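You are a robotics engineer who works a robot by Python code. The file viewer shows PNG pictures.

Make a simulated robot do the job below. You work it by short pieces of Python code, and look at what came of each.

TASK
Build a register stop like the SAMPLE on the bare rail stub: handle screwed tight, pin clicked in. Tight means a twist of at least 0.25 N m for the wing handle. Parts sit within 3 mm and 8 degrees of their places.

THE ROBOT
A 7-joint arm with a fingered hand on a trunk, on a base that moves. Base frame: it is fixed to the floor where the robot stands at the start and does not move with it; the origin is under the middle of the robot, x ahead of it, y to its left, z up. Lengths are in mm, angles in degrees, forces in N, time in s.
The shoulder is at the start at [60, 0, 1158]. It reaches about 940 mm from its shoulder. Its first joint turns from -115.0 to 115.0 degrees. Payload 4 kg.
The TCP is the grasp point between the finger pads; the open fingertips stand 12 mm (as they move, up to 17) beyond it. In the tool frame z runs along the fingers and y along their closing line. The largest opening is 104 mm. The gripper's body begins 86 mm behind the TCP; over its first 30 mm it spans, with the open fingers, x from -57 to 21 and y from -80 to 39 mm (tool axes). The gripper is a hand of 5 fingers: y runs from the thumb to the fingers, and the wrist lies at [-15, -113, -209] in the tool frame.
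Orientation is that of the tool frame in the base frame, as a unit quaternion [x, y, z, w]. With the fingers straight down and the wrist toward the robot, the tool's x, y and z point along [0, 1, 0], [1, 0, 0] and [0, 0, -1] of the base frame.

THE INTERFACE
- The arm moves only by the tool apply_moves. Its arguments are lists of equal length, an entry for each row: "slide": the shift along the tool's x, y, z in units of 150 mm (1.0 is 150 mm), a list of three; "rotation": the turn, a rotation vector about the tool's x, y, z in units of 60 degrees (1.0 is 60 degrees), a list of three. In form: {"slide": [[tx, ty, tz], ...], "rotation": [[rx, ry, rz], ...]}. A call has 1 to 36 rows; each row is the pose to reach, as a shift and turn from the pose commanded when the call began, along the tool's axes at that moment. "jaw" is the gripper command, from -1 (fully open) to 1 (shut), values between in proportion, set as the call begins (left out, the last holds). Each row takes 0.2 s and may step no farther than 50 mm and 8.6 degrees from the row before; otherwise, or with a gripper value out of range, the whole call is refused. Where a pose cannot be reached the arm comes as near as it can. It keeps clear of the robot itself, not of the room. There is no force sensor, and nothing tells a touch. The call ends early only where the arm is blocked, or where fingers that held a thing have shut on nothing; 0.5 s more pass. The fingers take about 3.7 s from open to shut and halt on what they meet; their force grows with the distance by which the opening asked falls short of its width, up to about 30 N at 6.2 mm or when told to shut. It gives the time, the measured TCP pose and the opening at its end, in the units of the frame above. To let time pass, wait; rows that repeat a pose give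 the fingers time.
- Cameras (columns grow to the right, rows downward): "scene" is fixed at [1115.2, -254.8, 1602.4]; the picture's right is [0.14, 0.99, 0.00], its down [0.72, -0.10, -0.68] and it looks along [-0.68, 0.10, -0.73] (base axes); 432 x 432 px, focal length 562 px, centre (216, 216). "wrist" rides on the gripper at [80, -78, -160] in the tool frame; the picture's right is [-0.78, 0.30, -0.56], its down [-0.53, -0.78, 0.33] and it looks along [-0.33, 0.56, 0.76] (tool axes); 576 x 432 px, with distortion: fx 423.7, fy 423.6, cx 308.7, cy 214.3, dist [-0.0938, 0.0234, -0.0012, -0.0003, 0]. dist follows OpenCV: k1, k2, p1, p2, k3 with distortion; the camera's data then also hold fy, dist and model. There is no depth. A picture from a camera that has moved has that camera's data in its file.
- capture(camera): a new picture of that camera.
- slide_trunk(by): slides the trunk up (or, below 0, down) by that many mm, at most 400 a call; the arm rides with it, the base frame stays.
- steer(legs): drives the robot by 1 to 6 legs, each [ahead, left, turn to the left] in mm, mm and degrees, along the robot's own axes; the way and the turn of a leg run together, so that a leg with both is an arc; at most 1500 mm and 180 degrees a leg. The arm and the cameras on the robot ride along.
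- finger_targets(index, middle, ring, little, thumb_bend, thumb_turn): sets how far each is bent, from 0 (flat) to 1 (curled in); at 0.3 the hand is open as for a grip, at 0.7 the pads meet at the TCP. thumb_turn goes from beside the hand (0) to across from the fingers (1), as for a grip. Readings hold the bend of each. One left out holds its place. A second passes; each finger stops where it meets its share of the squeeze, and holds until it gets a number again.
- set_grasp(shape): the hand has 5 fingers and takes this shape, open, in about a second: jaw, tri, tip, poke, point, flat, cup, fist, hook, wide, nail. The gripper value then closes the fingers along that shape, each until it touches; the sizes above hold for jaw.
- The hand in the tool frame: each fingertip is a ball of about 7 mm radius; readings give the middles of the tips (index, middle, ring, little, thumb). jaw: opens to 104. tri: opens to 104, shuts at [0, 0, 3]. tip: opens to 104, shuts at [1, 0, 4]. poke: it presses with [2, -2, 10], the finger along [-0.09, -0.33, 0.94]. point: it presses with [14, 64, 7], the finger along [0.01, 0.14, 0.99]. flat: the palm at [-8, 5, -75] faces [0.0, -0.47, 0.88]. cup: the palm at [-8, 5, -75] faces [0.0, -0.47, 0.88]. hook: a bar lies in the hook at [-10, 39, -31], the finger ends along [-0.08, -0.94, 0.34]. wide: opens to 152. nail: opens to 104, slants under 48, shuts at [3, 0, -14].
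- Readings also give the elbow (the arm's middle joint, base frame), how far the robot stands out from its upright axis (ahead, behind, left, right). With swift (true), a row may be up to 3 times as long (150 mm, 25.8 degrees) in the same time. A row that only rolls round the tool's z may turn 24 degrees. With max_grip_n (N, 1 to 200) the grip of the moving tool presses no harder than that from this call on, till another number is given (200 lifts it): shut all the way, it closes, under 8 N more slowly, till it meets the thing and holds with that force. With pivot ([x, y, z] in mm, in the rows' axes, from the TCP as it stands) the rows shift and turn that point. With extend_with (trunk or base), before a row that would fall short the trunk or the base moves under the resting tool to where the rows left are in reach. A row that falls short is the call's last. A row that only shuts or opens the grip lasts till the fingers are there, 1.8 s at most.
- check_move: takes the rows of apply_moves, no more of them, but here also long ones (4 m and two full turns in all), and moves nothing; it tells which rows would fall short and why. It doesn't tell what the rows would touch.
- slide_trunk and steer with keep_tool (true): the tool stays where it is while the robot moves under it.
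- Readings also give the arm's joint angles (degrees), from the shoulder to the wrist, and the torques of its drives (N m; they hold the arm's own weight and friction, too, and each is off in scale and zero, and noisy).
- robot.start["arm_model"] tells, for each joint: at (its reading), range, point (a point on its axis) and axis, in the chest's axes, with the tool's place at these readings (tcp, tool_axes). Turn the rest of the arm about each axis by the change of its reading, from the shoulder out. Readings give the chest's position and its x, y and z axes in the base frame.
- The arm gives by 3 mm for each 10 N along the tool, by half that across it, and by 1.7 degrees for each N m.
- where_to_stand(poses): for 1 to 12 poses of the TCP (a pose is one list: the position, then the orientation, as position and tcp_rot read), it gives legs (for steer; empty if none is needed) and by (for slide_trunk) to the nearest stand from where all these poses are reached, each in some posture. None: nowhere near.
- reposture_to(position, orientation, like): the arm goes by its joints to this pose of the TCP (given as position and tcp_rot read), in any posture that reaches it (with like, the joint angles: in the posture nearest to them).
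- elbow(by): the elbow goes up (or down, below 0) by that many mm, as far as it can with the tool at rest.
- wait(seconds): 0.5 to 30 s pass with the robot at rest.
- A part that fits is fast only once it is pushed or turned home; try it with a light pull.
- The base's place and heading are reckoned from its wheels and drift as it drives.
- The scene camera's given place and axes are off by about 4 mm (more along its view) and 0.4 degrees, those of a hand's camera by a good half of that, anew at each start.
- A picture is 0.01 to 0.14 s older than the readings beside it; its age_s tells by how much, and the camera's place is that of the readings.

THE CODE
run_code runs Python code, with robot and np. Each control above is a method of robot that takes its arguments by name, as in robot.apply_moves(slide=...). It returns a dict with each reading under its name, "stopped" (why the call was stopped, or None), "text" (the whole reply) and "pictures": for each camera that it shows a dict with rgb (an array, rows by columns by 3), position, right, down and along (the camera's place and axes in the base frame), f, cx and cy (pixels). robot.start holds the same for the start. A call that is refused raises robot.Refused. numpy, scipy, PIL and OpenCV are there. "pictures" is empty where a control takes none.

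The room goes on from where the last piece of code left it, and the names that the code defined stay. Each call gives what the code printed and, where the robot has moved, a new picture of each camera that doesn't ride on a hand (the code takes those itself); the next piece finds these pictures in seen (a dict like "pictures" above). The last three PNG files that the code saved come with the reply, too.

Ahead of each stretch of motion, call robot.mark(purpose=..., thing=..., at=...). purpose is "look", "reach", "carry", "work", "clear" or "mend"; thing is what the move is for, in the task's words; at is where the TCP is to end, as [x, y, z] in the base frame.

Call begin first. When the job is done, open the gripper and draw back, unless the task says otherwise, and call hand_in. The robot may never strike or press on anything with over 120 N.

Request:
begin()

```text
The code runs in /workdir/runs/start0.
time: 0.0
position: [387.0, -284.9, 1158.1]
tcp_rot: [0.707, 0.707, 0.0, 0.0]
opening: 103.8
shape: jaw
bend: [0.3, 0.3, 0.3, 0.3, 0.3, 0.97]
fingertips: [[6.1, 57.9, 2.8], [-11.3, 59.1, 3.5], [-27.3, 58.6, 0.2], [-43.4, 56.6, -18.6], [0.4, -58.7, 1.8]]
joint angles: [50.8, 7.5, -4.4, 105.6, 40.1, 51.2, -76.5]
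joint torques: [-0.26, -9.27, -1.21, -7.88, 0.65, -0.32, 0.08]
elbow: [87.8, -38.2, 1506.8]
trunk travel left (down, up): [-738.0, 252.0]
robot x, y, heading: [-0.8, 1.2, 0.1]
stands out: [462.0, 276.0, 276.0, 353.0]
chest position: [0.2, 0.2, 1157.3]
chest axes: [[1.0, 0.0, -0.0006], [0.0, 1.0, 0.0001], [0.0006, -0.0001, 1.0]]
at 0 s; pictures: scene
```

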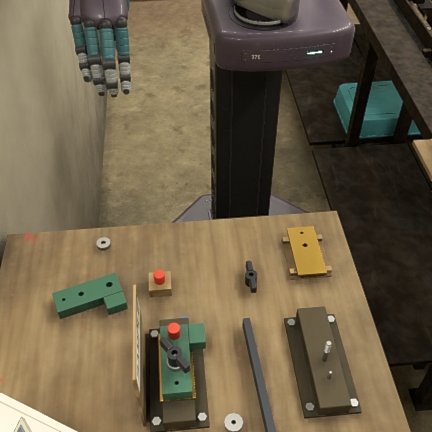

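```python
from PIL import Image
import cv2, json
print({k:v for k,v in robot.start.items() if k not in ('pictures',)})
s=robot.capture(camera='scene'); w=robot.capture(camera='wrist')
ps=s['pictures']['scene']; pw=w['pictures']['wrist']
print({k:v for k,v in ps.items() if k!='rgb'}); print({k:v for k,v in pw.items() if k!='rgb'})
Image.fromarray(ps['rgb']).resize((1296,1296),Image.LANCZOS).save('s0.png')
Image.fromarray(pw['rgb']).resize((1152,864),Image.LANCZOS).save('w0.png')
```

```text
{'stopped': None, 'text': 'time: 0.0\nposition: [387.0, -284.9, 1158.1]\ntcp_rot: [0.707, 0.707, 0.0, 0.0]\nopening: 103.8\nshape: jaw\nbend: [0.3, 0.3, 0.3, 0.3, 0.3, 0.97]\nfingertips: [[6.1, 57.9, 2.8], [-11.3, 59.1, 3.5], [-27.3, 58.6, 0.2], [-43.4, 56.6, -18.6], [0.4, -58.7, 1.8]]\njoint angles: [50.8, 7.5, -4.4, 105.6, 40.1, 51.2, -76.5]\njoint torques: [-0.26, -9.27, -1.21, -7.88, 0.65, -0.32, 0.08]\nelbow: [87.8, -38.2, 1506.8]\ntrunk travel left (down, up): [-738.0, 252.0]\nrobot x, y, heading: [-0.8, 1.2, 0.1]\nstands out: [462.0, 276.0, 276.0, 353.0]\nchest position: [0.2, 0.2, 1157.3]\nchest axes: [[1.0, 0.0, -0.0006], [0.0, 1.0, 0.0001], [0.0006, -0.0001, 1.0]]', 'time': 0.0, 'position': [387.0, -284.9, 1158.1], 'tcp_rot': [0.707, 0.707, 0.0, 0.0], 'opening': 103.8, 'shape': 'jaw', 'bend': [0.3, 0.3, 0.3, 0.3, 0.3, 0.97], 'fingertips': [[6.1, 57.9, 2.8], [-11.3, 59.1, 3.5], [-27.3, 58.6, 0.2], [-43.4, 56.6, -18.6], [0.4, -58.7, 1.8]], 'joint angles': [50.8, 7.5, -4.4, 105.6, 40.1, 51.2, -76.5], 'joint torques': [-0.26, -9.27, -1.21, -7.88, 0.65, -0.32, 0.08], 'elbow': [87.8, -38.2, 1506.8], 'trunk travel left (down, up)': [-738.0, 252.0], 'robot x, y, heading': [-0.8, 1.2, 0.1], 'stands out': [462.0, 276.0, 276.0, 353.0], 'chest position': [0.2, 0.2, 1157.3], 'chest axes':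 [[1.0, 0.0, -0.0006], [0.0, 1.0, 0.0001], [0.0006, -0.0001, 1.0]], 'arm_model': {'at': [50.76, 7.48, -4.43, 105.57, 40.09, 51.18, -76.47], 'range': [[-112.0, 112.0], [-18.0, 155.0], [-147.0, 147.0], [2.0, 152.0], [-164.0, 164.0], [-115.0, 115.0], [-172.0, 172.0]], 'point': [[59.3, 0.1, -99.9], [59.3, 0.2, 0.1], [67.9, -10.4, 104.3], [87.9, -35.1, 347.2], [146.4, -119.9, 303.4], [270.9, -300.2, 210.5], [313.1, -300.2, 154.6]], 'axis': [[0.0006, -0.0001, -1.0], [0.7745, 0.6326, 0.0004], [0.0817, -0.1006, 0.9916], [0.8206, 0.5714, -0.0096], [0.523, -0.7575, -0.3907], [0.7762, 0.234, 0.5854], [0.6022, -0.0001, -0.7984]], 'slides': [False, False, False, False, False, False, False], 'tcp': [384.5, -285.2, 1.3], 'tool_axes': [[0.0, 1.0, -0.0002], [1.0, 0.0, 0.0004], [0.0004, -0.0002, -1.0]]}}
{'position': array([1115.2, -254.8, 1602.4]), 'right': array([0.1427, 0.9898, 0.    ]), 'down': array([ 0.7226, -0.1042, -0.6833]), 'along': array([-0.6763,  0.0975, -0.7301]), 'f': 562.1, 'cx': 216.0, 'cy': 216.0, 'age_s': 0.073}
{'position': array([ 310.1, -204.3, 1318.3]), 'right': array([ 0.2968, -0.7763,  0.5562]), 'down': array([-0.7774, -0.5347, -0.3313]), 'along': array([ 0.5546, -0.3341, -0.7621]), 'f': 423.7, 'cx': 308.7, 'cy': 214.3, 'fy': 423.6, 'dist': array([-0.0938,  0.0234, -0.0012, -0.0003,  0.    ]), 'model': 'radial', 'age_s': 0.081}
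at 0 s; pictures: s0.png, w0.png
```

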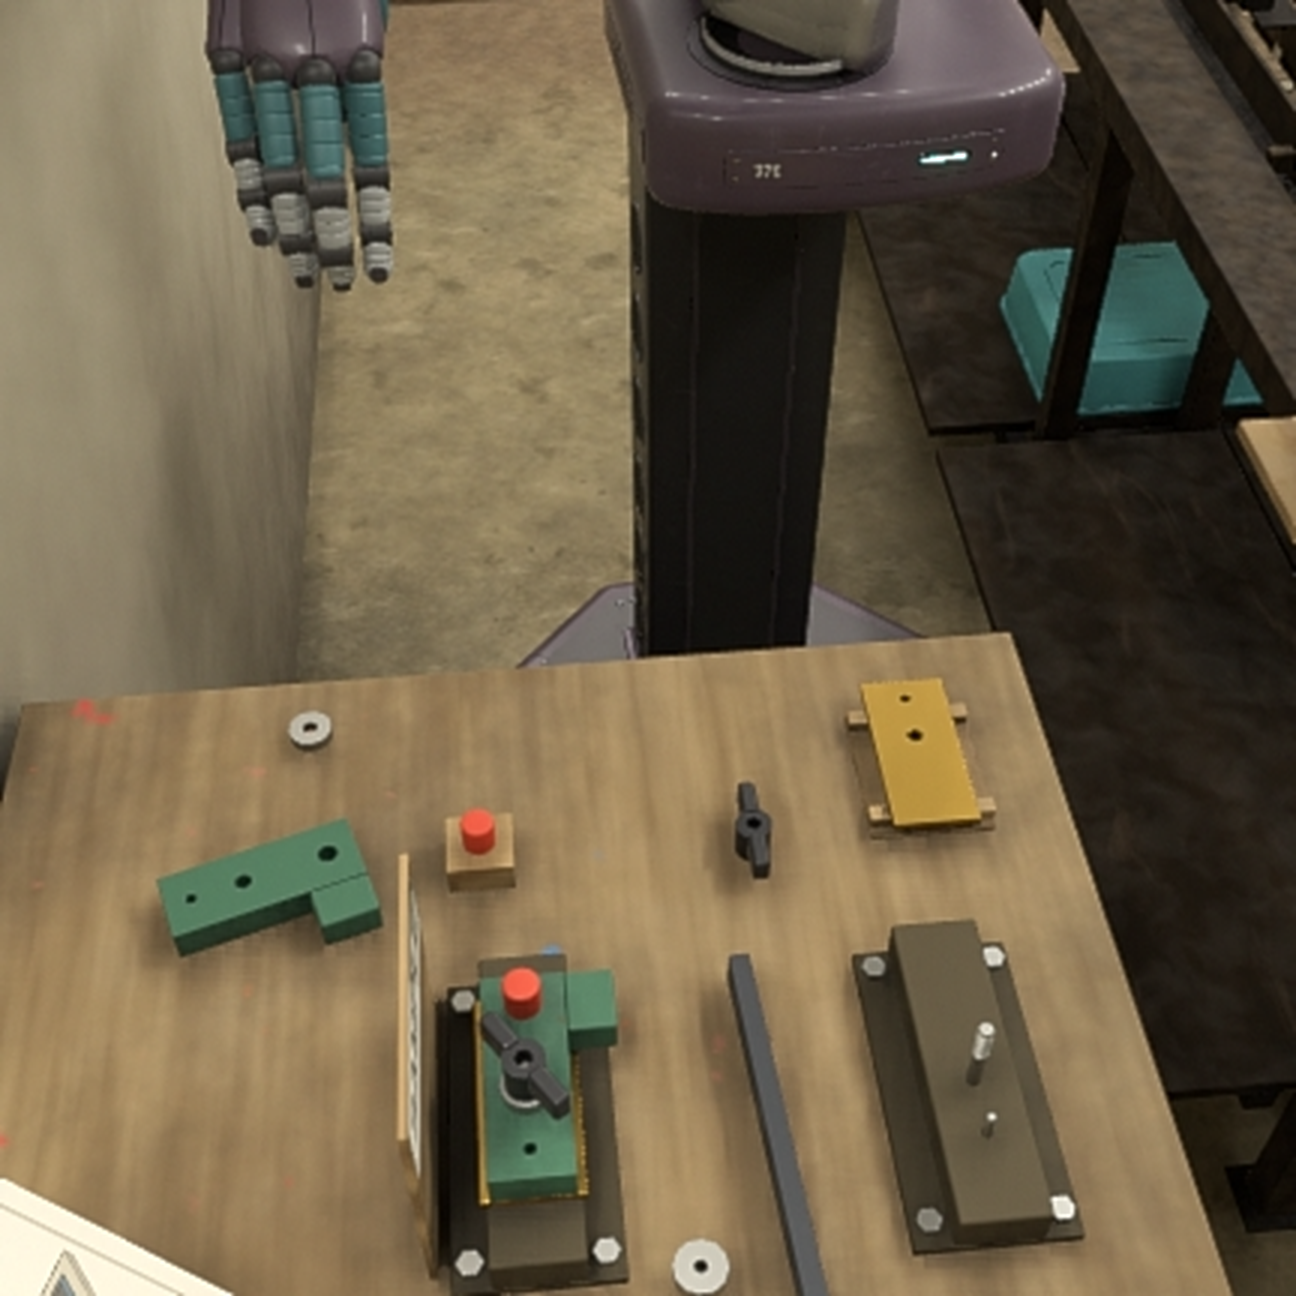

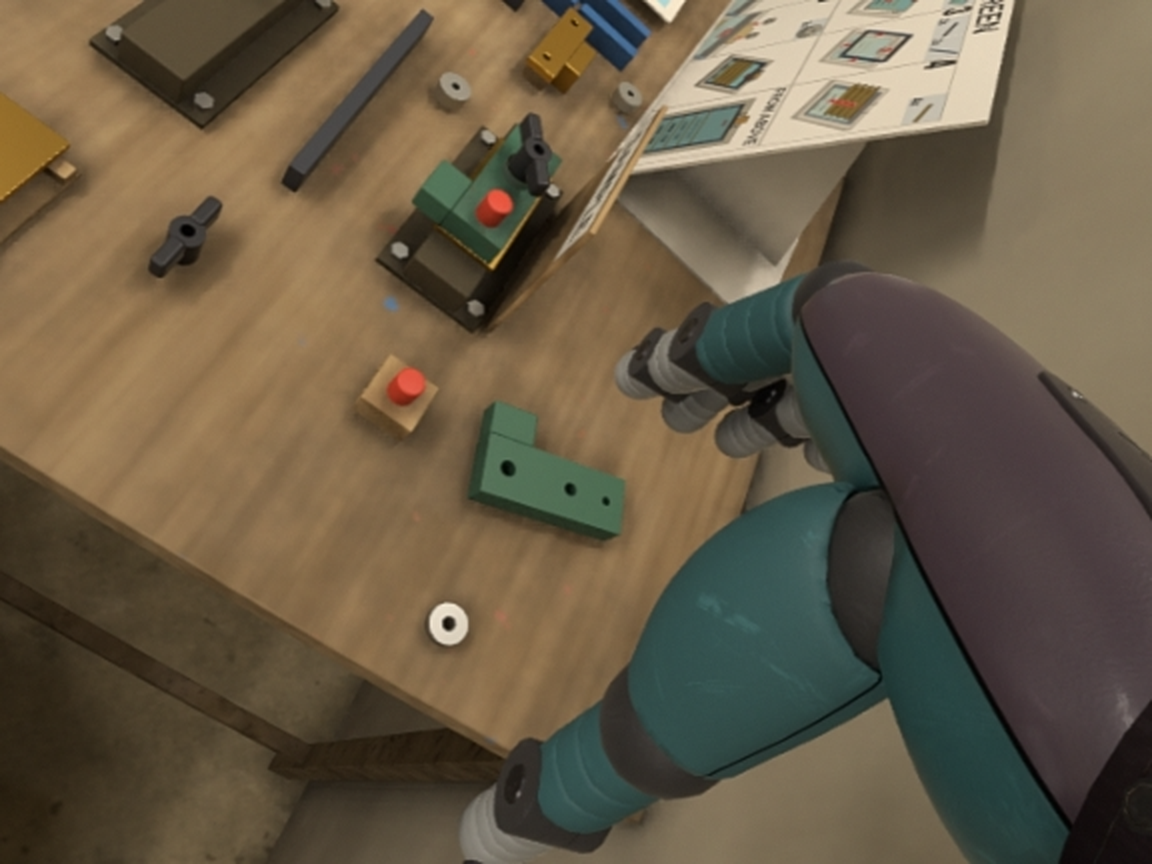

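```python
from scipy.spatial.transform import Rotation as Rot
def grab(cam,n=6):
    ims=[]
    for i in range(n):
        p=robot.capture(camera=cam)['pictures'][cam]; ims.append(p['rgb'].astype(float))
    p=dict(p); p['rgb']=np.clip(np.mean(ims,0),0,255).astype(np.uint8); return p
def crop(p,x0,y0,x1,y1,k,name,gamma=1.0,grid=True):
    im=p['rgb'][y0:y1,x0:x1].astype(float)/255
    im=(im**gamma*255).astype(np.uint8)
    im=cv2.resize(im,None,fx=k,fy=k,interpolation=cv2.INTER_CUBIC)
    im=np.ascontiguousarray(im)
    if grid:
        st=10 if (x1-x0)<=200 else 20
        for x in range((x0//st+1)*st,x1,st):
            X=int((x-x0+0.5)*k); cv2.line(im,(X,0),(X,8),(255,255,0),1); cv2.putText(im,str(x),(X-12,20),0,0.4,(255,255,0),1)
        for y in range((y0//st+1)*st,y1,st):
            Y=int((y-y0+0.5)*k); cv2.line(im,(0,Y),(8,Y),(255,255,0),1); cv2.putText(im,str(y),(10,Y+4),0,0.4,(255,255,0),1)
    Image.fromarray(im).save(name)
def ray(p,u,v):
    if 'dist' in p:
        K=np.array([[p['f'],0,p['cx']],[0,p['fy'],p['cy']],[0,0,1]])
        x,y=cv2.undistortPoints(np.array([[[u,v]]],float),K,np.array(p['dist'],float))[0,0]
    else:
        x,y=(u-p['cx'])/p['f'],(v-p['cy'])/p['f']
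    d=np.array(p['along'])+x*np.array(p['right'])+y*np.array(p['down'])
    return np.array(p['position'],float),d/np.linalg.norm(d)
def proj(p,P):
    P=np.atleast_2d(np.array(P,float))-p['position']
    x=P@p['right']/(P@p['along']); y=P@p['down']/(P@p['along'])
    if 'dist' in p:
        k1,k2,p1,p2,k3=p['dist']; r2=x*x+y*y; f=1+k1*r2+k2*r2**2+k3*r2**3
        x,y=x*f+2*p1*x*y+p2*(r2+2*x*x), y*f+p1*(r2+2*y*y)+2*p2*x*y
    return np.stack([p['cx']+p['f']*x,p['cy']+p.get('fy',p['f'])*y],1)
def onz(p,u,v,z):
    o,d=ray(p,u,v); return o+d*(z-o[2])/d[2]
def tri(*obs):
    A=np.zeros((3,3));b=np.zeros(3);rs=[]
    for p,u,v in obs:
        o,d=ray(p,u,v);M=np.eye(3)-np.outer(d,d);A+=M;b+=M@o;rs.append((o,M))
    P=np.linalg.solve(A,b)
    return P,[round(float(np.linalg.norm(M@(P-o))),2) for o,M in rs]
np.set_printoptions(precision=2,suppress=True)
S0=grab('scene');W0=grab('wrist')
crop(S0,120,300,260,432,8,'a.png',0.8)
crop(S0,270,290,380,432,8,'b.png',0.8)
crop(W0,170,0,350,180,6,'c.png',0.8)
```

```text
at 0 s; pictures: a.png, b.png, c.png
```

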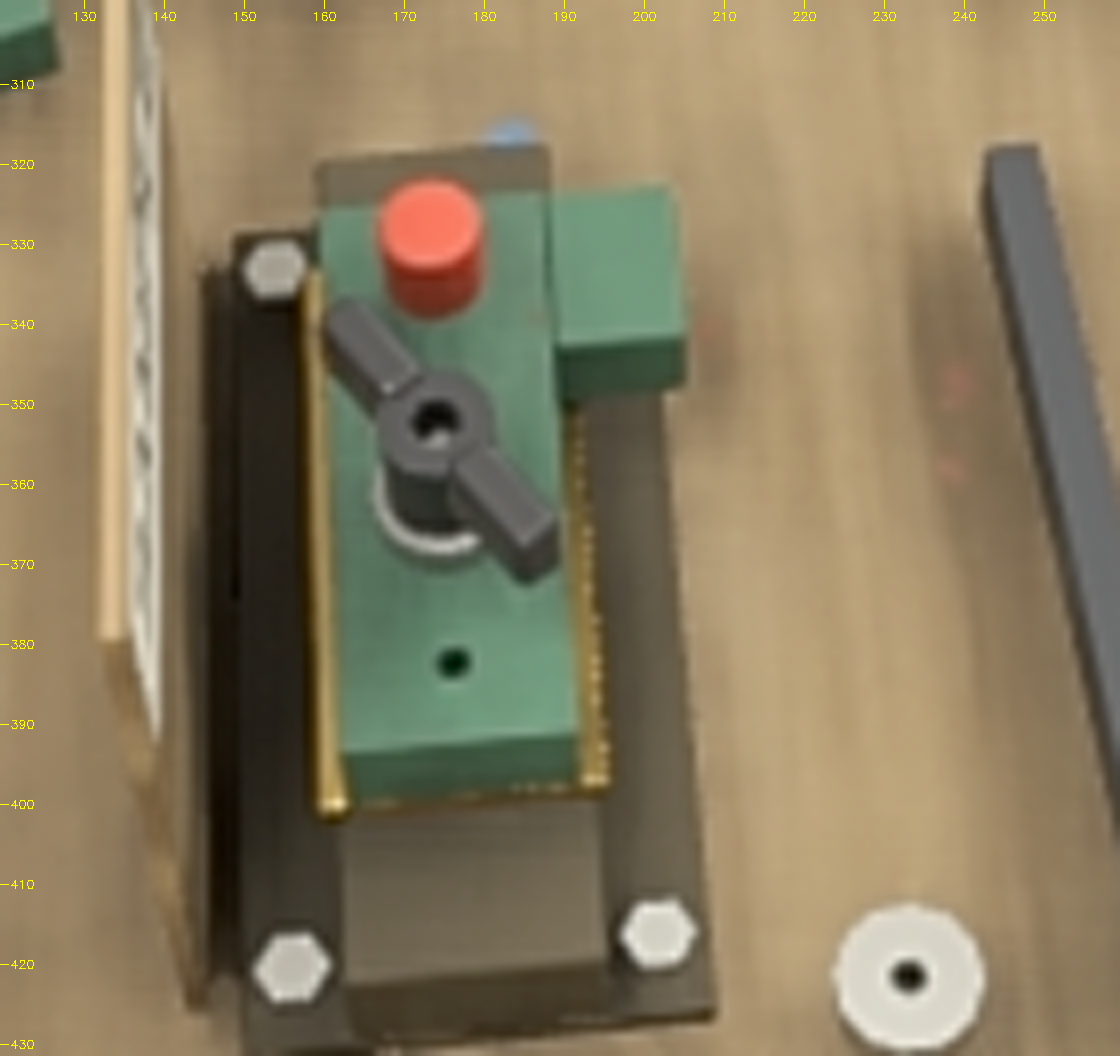

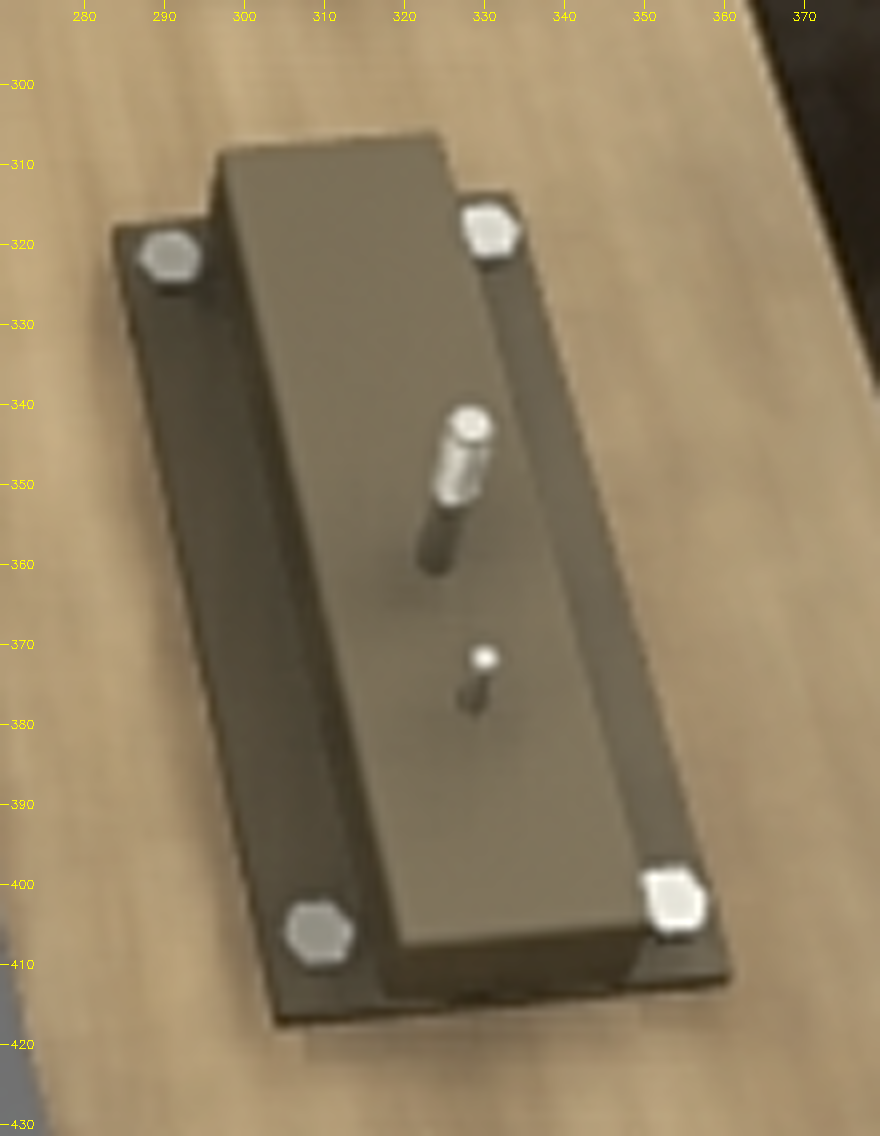

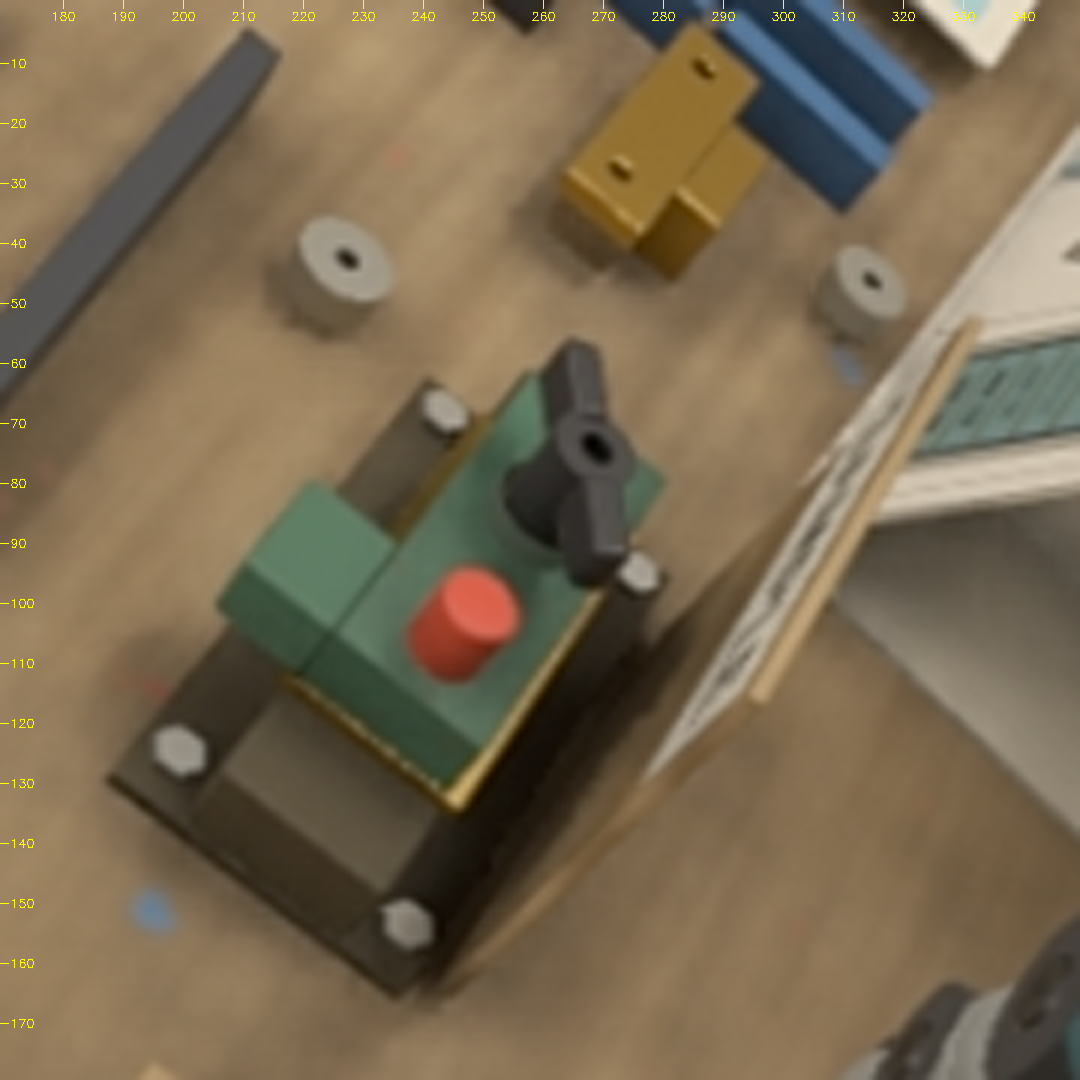

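```python
crop(S0,40,225,190,330,8,'a.png',0.8)
crop(S0,230,215,345,305,10,'b.png',0.8)
crop(W0,165,165,325,335,6,'c.png',0.8)
```

```text
at 0 s; pictures: a.png, b.png, c.png
```

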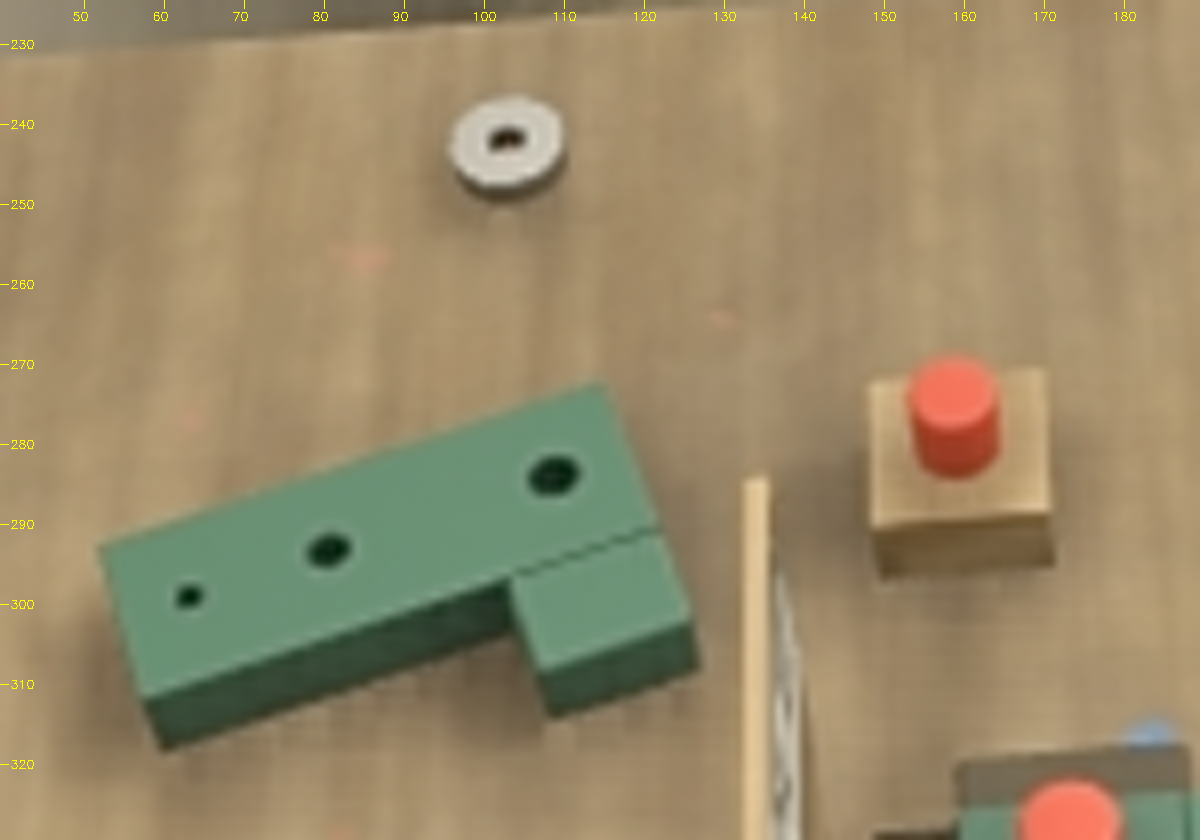

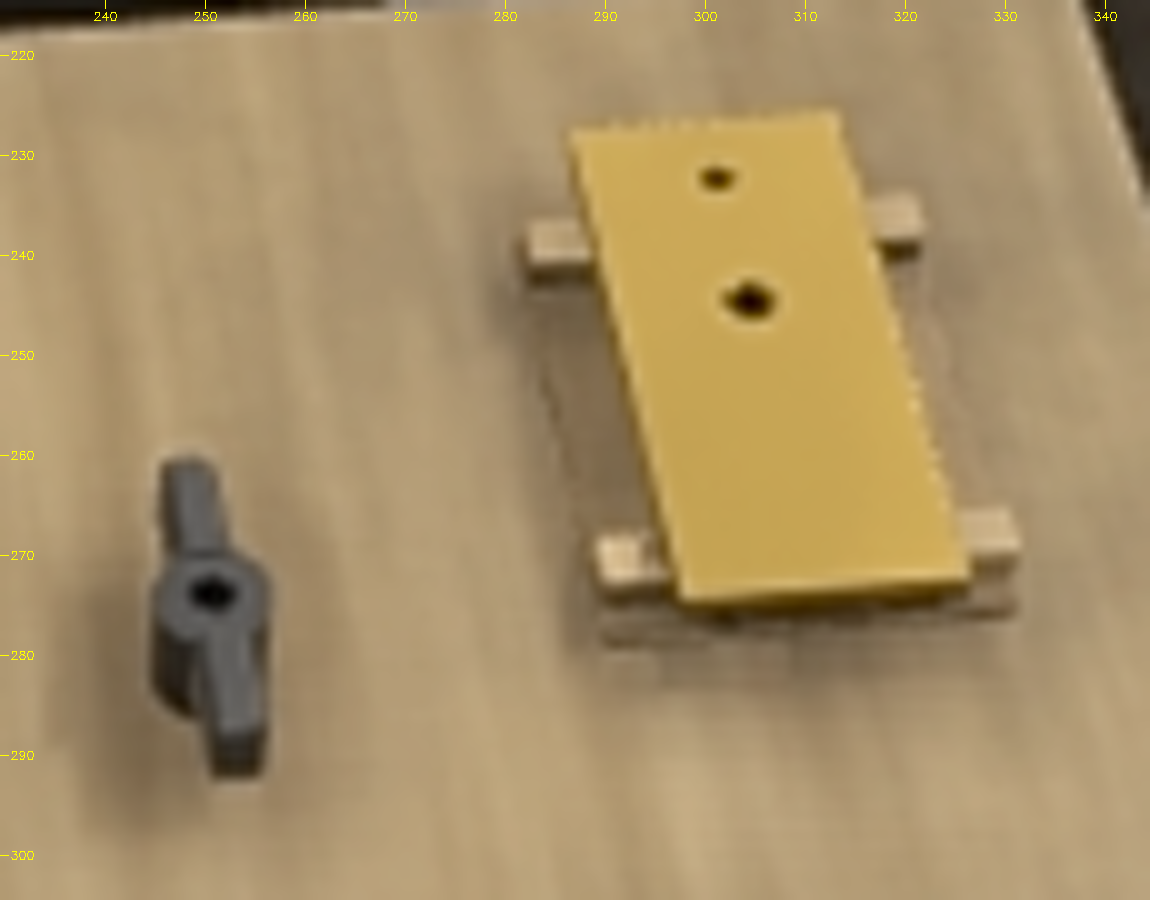

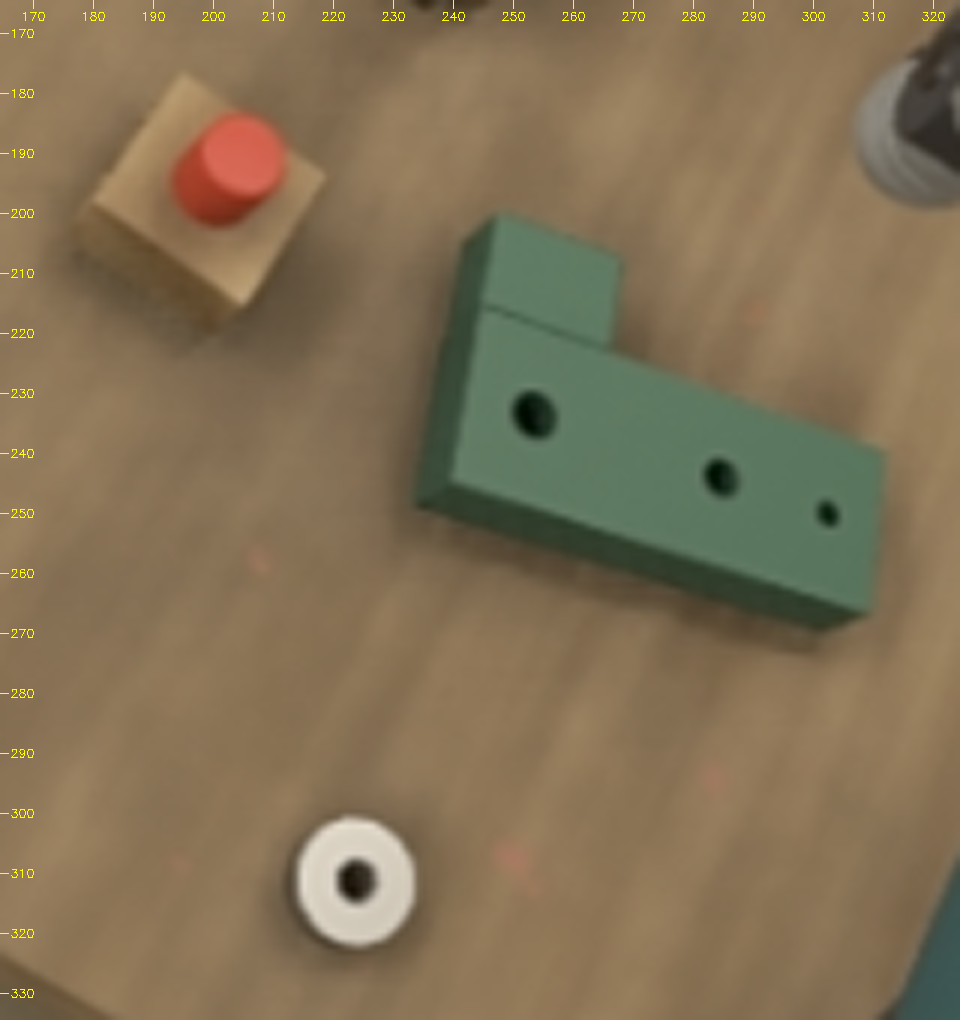

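```python
crop(W0,0,0,180,150,7,'d.png',0.8)
```

```text
at 0 s; pictures: d.png
```

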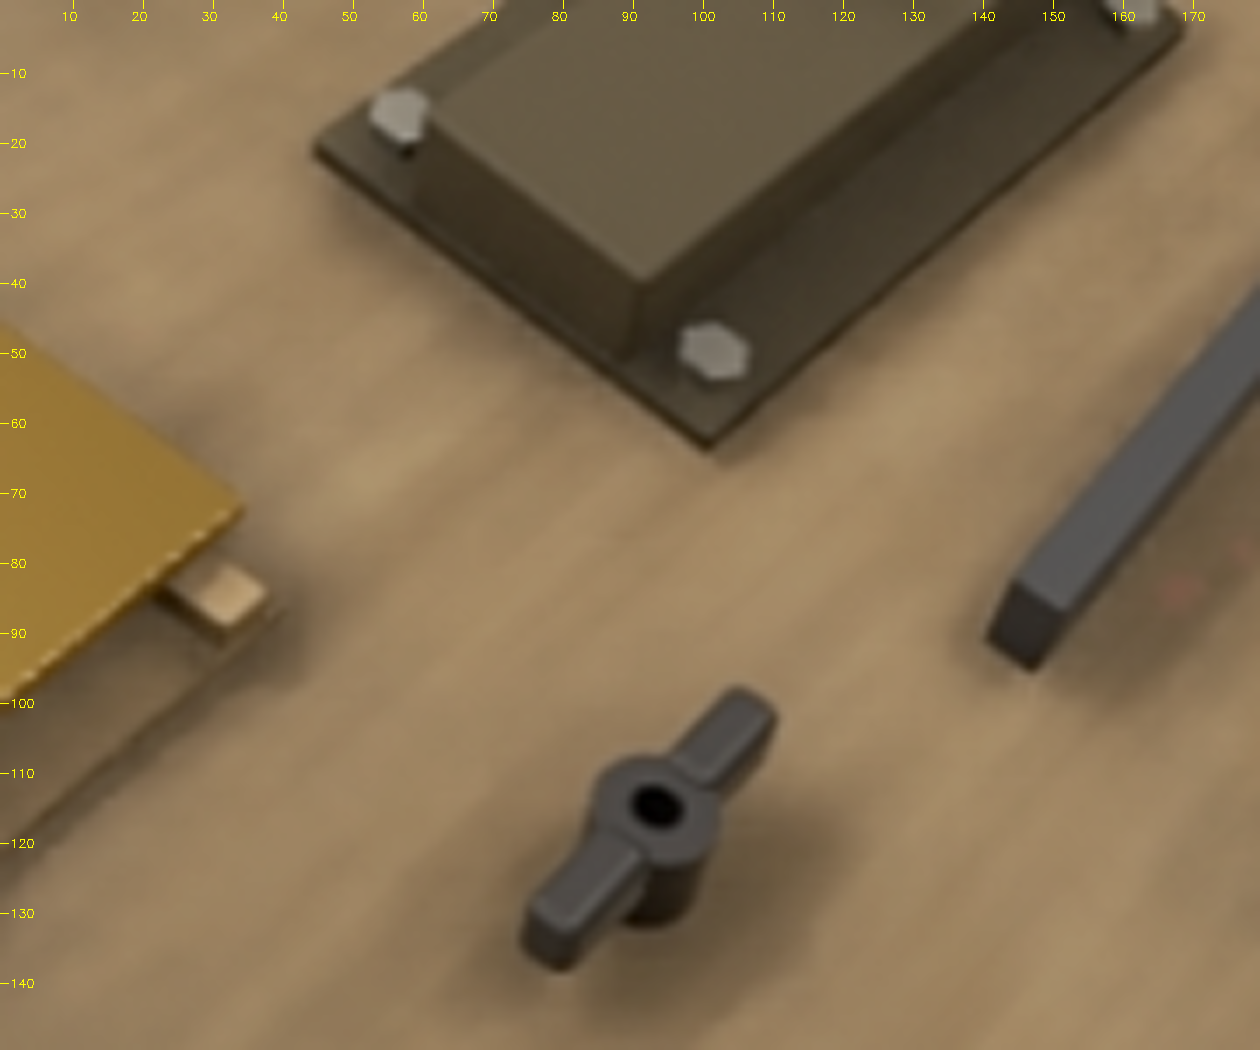

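```python
def cp(x0,y0,k): return lambda X,Y:(x0+X/k-0.5,y0+Y/k-0.5)
sa=cp(40,225,8); sb=cp(230,215,10); wc=cp(165,165,6); wd=cp(0,0,7)
sS=cp(120,300,8); sR=cp(270,290,8); wS=cp(170,0,6)
F={
'washer':(sa(507,141),wc(356,881)),
'g_big':(sa(553,475),wc(534,414)),
'g_mid':(sa(329,550),wc(721,477)),
'g_small':(sa(189,597),wc(828,514)),
'g_c1':(sa(604,381),wc(451,482)),
'g_c2':(sa(97,548),wc(871,613)),
'g_c3':(sa(143,698),wc(886,451)),
'g_c4':(sa(692,618),wc(498,213)),
'g_c5':(sa(540,672),wc(623,259)),
'pin_top':(sa(953,393),wc(244,154)),
'pb1':(sa(869,382),wc(243,304)),
'pb2':(sa(1044,369),wc(92,203)),
'pb3':(sa(1051,511),wc(185,73)),
'pb4':(sa(872,526),wc(325,176)),
'handle':(sb(212,593),wd(657,806)),
'plate_c':(sb(682,599),wd(244,510)),
'rail_c1':(sR(222,151),wd(641,280)),
'rail_c2':(sR(439,133),wd(428,116)),
'bolt1':(sR(170,256),wd(714,350)),
'bolt2':(sR(490,230),wd(401,114)),
'base_c':(sR(112,227),wd(709,444)),
'S_pin':(sS(431,223),wS(480,604)),
'S_handle':(sS(435,420),wS(595,447)),
'S_b1':(sS(274,269),wS(407,923)),
'S_b2':(sS(292,967),wS(638,572)),
'S_b3':(sS(658,933),wS(445,410)),
'S_g4':(sS(670,186),wS(244,566)),
'S_g5':(sS(684,333),wS(315,480)),
'spacer':(sS(909,976),wS(347,259)),
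'blue':(sS(511,135),wS(152,911)),
'red1':(sa(364,260),wc(513,858)),
'red2':(sa(722,319),wc(260,563)),
}
P0={}
for k,(a,b) in F.items():
    P,r=tri((S0,*a),(W0,*b));P0[k]=P;print(k,P,r)
```

```text
washer [ 461.83 -354.24  859.16] [4.53, 4.53]
g_big [ 562.52 -343.97  871.93] [4.48, 4.48]
g_mid [ 574.48 -388.1   871.46] [4.37, 4.37]
g_small [ 581.66 -415.16  870.97] [4.28, 4.28]
g_c1 [ 539.44 -333.89  871.08] [4.07, 4.07]
g_c2 [ 566.78 -433.78  870.12] [4.32, 4.32]
g_c3 [ 604.04 -423.11  870.97] [4.11, 4.11]
g_c4 [ 599.69 -318.14  870.72] [4.1, 4.1]
g_c5 [ 607.99 -347.71  870.34] [4.05, 4.05]
pin_top [ 566.34 -263.37  889.61] [4.11, 4.11]
pb1 [ 547.9  -280.16  872.25] [4.33, 4.33]
pb2 [ 549.09 -245.    871.95] [3.97, 3.97]
pb3 [ 584.9  -246.99  872.42] [3.7, 3.7]
pb4 [ 583.22 -282.04  871.64] [4.07, 4.07]
handle [ 576.53 -116.89  876.38] [3.7, 3.7]
plate_c [583.75 -41.08 870.13] [2.88, 2.88]
rail_c1 [655.84 -60.78 882.78] [3.04, 3.04]
rail_c2 [657.97 -19.59 883.11] [2.4, 2.4]
bolt1 [666.48 -71.44 865.18] [3.27, 3.27]
bolt2 [669.28  -9.49 865.06] [2.99, 2.99]
base_c [654.35 -79.53 858.27] [3.11, 3.11]
S_pin [ 689.62 -249.74  924.7 ] [3.66, 3.66]
S_handle [ 735.2  -252.21  937.41] [4.0, 4.0]
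S_b1 [ 657.11 -279.23  863.4 ] [4.24, 4.24]
S_b2 [ 791.59 -285.89  862.9 ] [3.71, 3.71]
S_b3 [ 794.48 -224.34  863.43] [3.65, 3.65]
S_g4 [ 676.01 -206.57  905.95] [3.47, 3.47]
S_g5 [ 706.72 -208.19  906.93] [3.3, 3.3]
spacer [ 809.89 -184.41  868.78] [3.32, 3.32]
blue [ 627.56 -231.88  854.04] [4.09, 4.09]
red1 [ 484.37 -385.6   851.04] [4.84, 4.84]
red2 [ 511.45 -310.86  852.22] [4.21, 4.21]
at 0 s; pictures: none, as the robot has not moved
```

```python
print('sign',tri((S0,*sa(757,478)),(W0,*wS(760,698))),tri((S0,*sS(111,638)),(W0,*wS(975,320))))
for n,q in dict(c1=(570,130),c2=(838,111),c3=(971,578),c4=(682,599),small=(716,178),big=(750,300)).items(): print('plate',n,onz(S0,*sb(*q),870))
for n,q in dict(c1=(222,151),c2=(439,133),c4=(402,945),stud=(434,560),dowel=(473,704)).items(): print('rail',n,onz(S0,*sR(*q),882.5))
for z in (920,925,930,935): print(z,onz(S0,*sR(471,424),z))
for z in (895,898,901): print(z,onz(S0,*sR(485,657),z))
R0=Rot.from_quat([0.70710678,0.70710678,0,0])
def Ry(yaw): return Rot.from_euler('z',yaw,degrees=True)*R0
def pose(p,yaw): return [float(x) for x in p]+[float(x) for x in Ry(yaw).as_quat()]
poses=[pose((537,-14,868),88),pose((732,-44,890),-93),pose((732,-44,960),-93),pose((572,-385,862),15),pose((745,-45,897),87),pose((745,-45,960),100),pose((462,-354,866),0),pose((576,-117,870),90),pose((745,-45,935),0),pose((745,-45,935),-100),pose((566,-263,882),0)]
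print(robot.where_to_stand(poses=poses)['text'])
for i in range(3):
    r=robot.capture(camera='scene'); print({k:v for k,v in r.items() if k not in('pictures','text')})
```

```text
sign (array([ 654.4 , -296.13,  986.48]), [3.63, 3.63]) (array([ 791.81, -302.86,  985.02]), [3.98, 3.98])
plate c1 [481.68 -38.73 870.  ]
plate c2 [484.02   8.88 870.  ]
plate c3 [587.05   3.68 870.  ]
plate c4 [584.49 -44.03 870.  ]
plate small [496.26 -16.18 870.  ]
plate big [524.11 -17.24 870.  ]
rail c1 [656.35 -63.84 882.5 ]
rail c2 [658.28 -21.91 882.5 ]
rail c4 [813.48 -71.9  882.5 ]
rail stud [745.54 -47.37 882.5 ]
rail dowel [773.21 -48.19 882.5 ]
920 [740.64 -44.85 920.  ]
925 [743.38 -46.39 925.  ]
930 [746.13 -47.93 930.  ]
935 [748.87 -49.47 935.  ]
895 [771.02 -47.33 895.  ]
898 [772.48 -48.21 898.  ]
901 [773.94 -49.09 901.  ]
legs: [[150.0, -75.0, 0.0]]
by: 0.0
{'stopped': None, 'taken': ''}
{'stopped': None, 'taken': ''}
{'stopped': None, 'taken': ''}
at 0 s; pictures: scene
```

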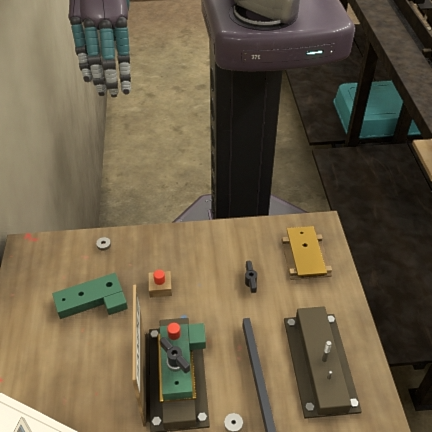

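```python
from scipy.optimize import least_squares
AM=robot.start['arm_model']; q0=np.array(AM['at']); PT=np.array(AM['point']); AX=np.array(AM['axis']); AX/=np.linalg.norm(AX,axis=1)[:,None]; RG=np.array(AM['range'])
def rod(a,t):
    K=np.array([[0,-a[2],a[1]],[a[2],0,-a[0]],[-a[1],a[0],0]]);return np.eye(3)+np.sin(t)*K+(1-np.cos(t))*K@K
def fk(q):
    R=np.eye(3);t=np.zeros(3);pts=[];axs=[]
    for i in range(7):
        pts.append(R@PT[i]+t);axs.append(R@AX[i])
        Ri=rod(AX[i],np.radians(q[i]-q0[i])); t=t+R@(PT[i]-Ri@PT[i]); R=R@Ri
    return R@np.array(AM['tcp'])+t, R@np.array(AM['tool_axes']).T, np.array(pts),np.array(axs)
def jac(q):
    p,R,pts,axs=fk(q); return np.vstack([np.cross(axs,p-pts).T,axs.T]),p,R,pts
def ik(p,R,q,it=60,null=0.05):
    q=np.array(q,float);mid=RG.mean(1);half=(RG[:,1]-RG[:,0])/2
    for i in range(it):
        J,pp,RR,pts=jac(q); e=np.r_[(p-pp)/300,Rot.from_matrix(R@RR.T).as_rotvec()]; J=J.copy();J[:3]/=300
        Ji=J.T@np.linalg.inv(J@J.T+1e-4*np.eye(6)); g=-((q-mid)/half)**5*(null if i<it-8 else 0)
        dq=Ji@e+(np.eye(7)-Ji@J)@g; dq*=min(1,0.2/np.abs(dq).max()); q=np.clip(q+np.degrees(dq),RG[:,0],RG[:,1])
    J,pp,RR,pts=jac(q)
    return q,np.linalg.norm(p-pp),pts[3]
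def simpath(ch,way,verbose=True):
    q=q0.copy();pp=np.array(AM['tcp']);yy=0
    for name,p,y in way:
        p=np.array(p,float)-ch; worst=0;m=999
        for s in np.linspace(0,1,8)[1:]:
            q,e,el=ik(pp+(p-pp)*s,Ry(yy+(y-yy)*s).as_matrix(),q,25); worst=max(worst,e); m=min(m,np.min(np.minimum(q-RG[:,0],RG[:,1]-q)))
        pp,yy=p,y
        print(f'{name:8s}',y,q.round(0),'err %.1f margin %.0f'%(worst,m),'elbow',(el+ch).round(0))
way=[('plate',(535,-16,868),87),('pl_pl',(732,-44,950),-93),('pl_pl',(732,-44,890),-93),('green',(572,-385,862),15),('g_pl',(745,-45,897),87),('washer',(462,-354,866),0),('w_pl',(745,-45,930),-40),('handle',(576,-117,870),90),('h',(745,-45,940),110),('h',(745,-45,940),0),('h',(745,-45,940),-110),('pin',(566,-263,882),0)]
for ch in [(150,-75,1157),(120,-50,1157),(120,0,1157),(120,-50,1280)]:
    print(ch);simpath(np.array(ch),way)
for u,v in [(8,235),(337,211),(410,431)]: print(onz(S0,u,v,852))
```

```text
(150, -75, 1157)
plate    87 [  34.   48.   28.  120.   36.   28. -134.] err 0.0 margin 26 elbow [ 423. -220. 1393.]
pl_pl    -93 [ 18.  66.  58.  81. 100. -96. -34.] err 0.0 margin 19 elbow [ 513. -171. 1302.]
pl_pl    -93 [ 10.  65.  42.  80. 107. -84. -33.] err 0.0 margin 22 elbow [ 522. -130. 1304.]
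green    15 [ 87.  62.  44. 101.  -4.  18. -77.] err 0.0 margin 25 elbow [ 226. -383. 1322.]
g_pl     87 [ 38.  71.  53.  75. -15.  53. -89.] err 0.0 margin 30 elbow [ 470. -278. 1272.]
washer   0 [105.  56.  45. 123.  -1.   2. -77.] err 0.0 margin 7 elbow [ 136. -356. 1353.]
w_pl     -40 [ 17.  50.  39. 100.  89. -52. -64.] err 0.0 margin 19 elbow [ 464. -152. 1384.]
handle   90 [  56.   59.   43.  106.   -4.   41. -111.] err 0.0 margin 35 elbow [ 376. -323. 1339.]
h        110 [  31.   69.   51.   64.  -13.   74. -105.] err 0.0 margin 41 elbow [ 489. -246. 1280.]
h        0 [ -3.  38.  -2. 106.  24.  -1. -21.] err 0.0 margin 46 elbow [ 425.  -62. 1432.]
h        -110 [-47.  82. -76.  69.  40.  83.  97.] err 0.0 margin 32 elbow [ 444.  180. 1208.]
pin      0 [ 52.  40.  13. 125. -54. -20.  12.] err 0.0 margin 24 elbow [ 348. -253. 1424.]
(120, -50, 1157)
plate    87 [  34.   49.   26.  114.   32.   33. -131.] err 0.0 margin 27 elbow [ 397. -198. 1387.]
pl_pl    -93 [ 17.  66.  55.  75. 100. -94. -40.] err 0.0 margin 21 elbow [ 485. -144. 1300.]
pl_pl    -93 [ 11.  67.  42.  74. 106. -84. -39.] err 0.0 margin 23 elbow [ 496. -112. 1293.]
green    15 [ 79.  61.  37.  93.  10.  23. -86.] err 0.0 margin 33 elbow [ 237. -352. 1324.]
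g_pl     87 [ 34.  71.  46.  66.  -7.  58. -95.] err 0.0 margin 38 elbow [ 454. -234. 1271.]
washer   0 [ 98.  56.  43. 116.  10.   5. -85.] err 0.0 margin 14 elbow [ 136. -338. 1352.]
w_pl     -40 [ 19.  52.  38.  95.  90. -51. -70.] err 0.0 margin 23 elbow [ 440. -140. 1373.]
handle   90 [  50.   57.   35.   99.    6.   47. -119.] err 0.0 margin 41 elbow [ 369. -275. 1346.]
h        110 [  27.   71.   45.   53.   -8.   80. -110.] err 0.0 margin 35 elbow [ 474. -201. 1270.]
h        0 [  1.  41.  -0.  99.  24.   2. -25.] err 0.0 margin 48 elbow [ 410.  -54. 1420.]
h        -110 [-41.  82. -75.  61.  38.  83.  97.] err 0.0 margin 32 elbow [ 442.  176. 1206.]
pin      0 [ 64.  46.  28. 118. -48.  -9.   1.] err 0.0 margin 31 elbow [ 288. -277. 1400.]
(120, 0, 1157)
plate    87 [  40.   49.   24.  111.   28.   38. -133.] err 0.0 margin 28 elbow [ 384. -168. 1386.]
pl_pl    -93 [ 23.  65.  54.  77.  99. -91. -44.] err 0.0 margin 24 elbow [ 471. -124. 1306.]
pl_pl    -93 [ 17.  66.  42.  76. 103. -82. -41.] err 0.0 margin 26 elbow [ 486.  -94. 1297.]
green    15 [ 76.  62.  30.  83.  20.  31. -94.] err 0.0 margin 36 elbow [ 256. -300. 1320.]
g_pl     87 [  35.   70.   40.   62.   -2.   62. -102.] err 0.0 margin 40 elbow [ 449. -189. 1275.]
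washer   0 [ 96.  56.  38. 107.  21.  13. -95.] err 0.0 margin 16 elbow [ 149. -289. 1352.]
w_pl     -40 [ 26.  52.  39.  96.  87. -48. -73.] err 0.0 margin 22 elbow [ 427. -121. 1373.]
handle   90 [  51.   57.   29.   94.    9.   53. -126.] err 0.0 margin 43 elbow [ 366. -227. 1347.]
h        110 [  30.   72.   42.   49.   -7.   84. -115.] err 0.0 margin 31 elbow [ 469. -164. 1266.]
h        0 [ 12.  42.   6.  99.  24.   3. -32.] err 0.0 margin 44 elbow [ 407.  -49. 1418.]
h        -110 [-37.  82. -76.  64.  39.  80.  92.] err 0.0 margin 35 elbow [ 455.  210. 1205.]
pin      0 [ 79.  53.  41. 111. -42.   1. -16.] err 0.0 margin 33 elbow [ 235. -276. 1365.]
(120, -50, 1280)
plate    87 [  36.   71.   26.  105.   26.   22. -137.] err 0.0 margin 29 elbow [ 447. -244. 1394.]
pl_pl    -93 [  22.   91.   71.   71.   73. -101.  -37.] err 0.0 margin 14 elbow [ 505. -179. 1272.]
pl_pl    -93 [ 12.  86.  47.  67.  91. -83. -34.] err 0.0 margin 18 elbow [ 520. -125. 1307.]
green    15 [ 83.  84.  44.  84. -22.  17. -70.] err 0.0 margin 29 elbow [ 220. -395. 1318.]
g_pl     87 [ 36.  91.  57.  59. -30.  55. -92.] err 0.0 margin 33 elbow [ 461. -257. 1271.]
washer   0 [ 96.  77.  37. 107. -23.  -4. -63.] err 0.0 margin 16 elbow [ 146. -389. 1360.]
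w_pl     -40 [ 16.  68.  33.  90.  74. -49. -56.] err 0.0 margin 30 elbow [ 492. -139. 1411.]
handle   90 [  58.   83.   46.   91.  -27.   42. -104.] err 0.0 margin 47 elbow [ 365. -343. 1322.]
h        110 [  29.   89.   58.   48.  -28.   76. -109.] err 0.0 margin 39 elbow [ 484. -221. 1285.]
h        0 [  6.  59.   6.  95.  12. -11. -17.] err 0.0 margin 53 elbow [ 477.  -80. 1462.]
h        -110 [-39.  96. -75.  57.  49.  79. 101.] err 0.0 margin 36 elbow [ 449.  170. 1245.]
pin      0 [ 42.  63.   3. 110. -46. -30.   6.] err 0.0 margin 39 elbow [ 410. -260. 1438.]
[ 413.14 -526.08  852.  ]
[439.44  68.04 852.  ]
[849.8   47.38 852.  ]
at 0 s; pictures: none, as the robot has not moved
```

```python
robot.mark(purpose='reach',thing='yellow plate',at=[535,-16,877])
r=robot.steer(legs=[[115,-30,0]]); print(r['text'])
LAST=r
W1=grab('wrist');S1=grab('scene')
print({k:v for k,v in W1.items() if k!='rgb'})
crop(W1,0,0,576,432,2,'a.png',0.8)
```

```text
time: 1.6
position: [502.9, -314.1, 1158.0]
tcp_rot: [0.707, 0.708, 0.0, -0.001]
opening: 103.8
shape: jaw
bend: [0.3, 0.3, 0.3, 0.3, 0.3, 0.97]
fingertips: [[6.1, 57.9, 2.8], [-11.3, 59.1, 3.5], [-27.3, 58.6, 0.2], [-43.4, 56.6, -18.6], [0.4, -58.7, 1.8]]
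joint angles: [50.7, 7.5, -4.4, 105.6, 40.0, 51.2, -76.4]
joint torques: [-0.14, -9.27, -1.22, -7.92, 0.61, -0.29, 0.1]
elbow: [203.4, -64.6, 1506.7]
trunk travel left (down, up): [-738.0, 252.0]
robot x, y, heading: [113.2, -26.0, 0.1]
stands out: [462.0, 276.0, 276.0, 353.0]
chest position: [116.5, -29.2, 1158.2]
chest axes: [[1.0, 0.0014, -0.0009], [-0.0014, 1.0, 0.0002], [0.0009, -0.0002, 1.0]]
{'position': array([ 423.7, -232.3, 1318.9]), 'right': array([ 0.3 , -0.78,  0.56]), 'down': array([-0.78, -0.54, -0.33]), 'along': array([ 0.55, -0.33, -0.76]), 'f': 423.7, 'cx': 308.7, 'cy': 214.3, 'fy': 423.6, 'dist': array([-0.09,  0.02, -0.  , -0.  ,  0.  ]), 'model': 'radial', 'age_s': 0.081}
at 2 s; pictures: scene, a.png
```

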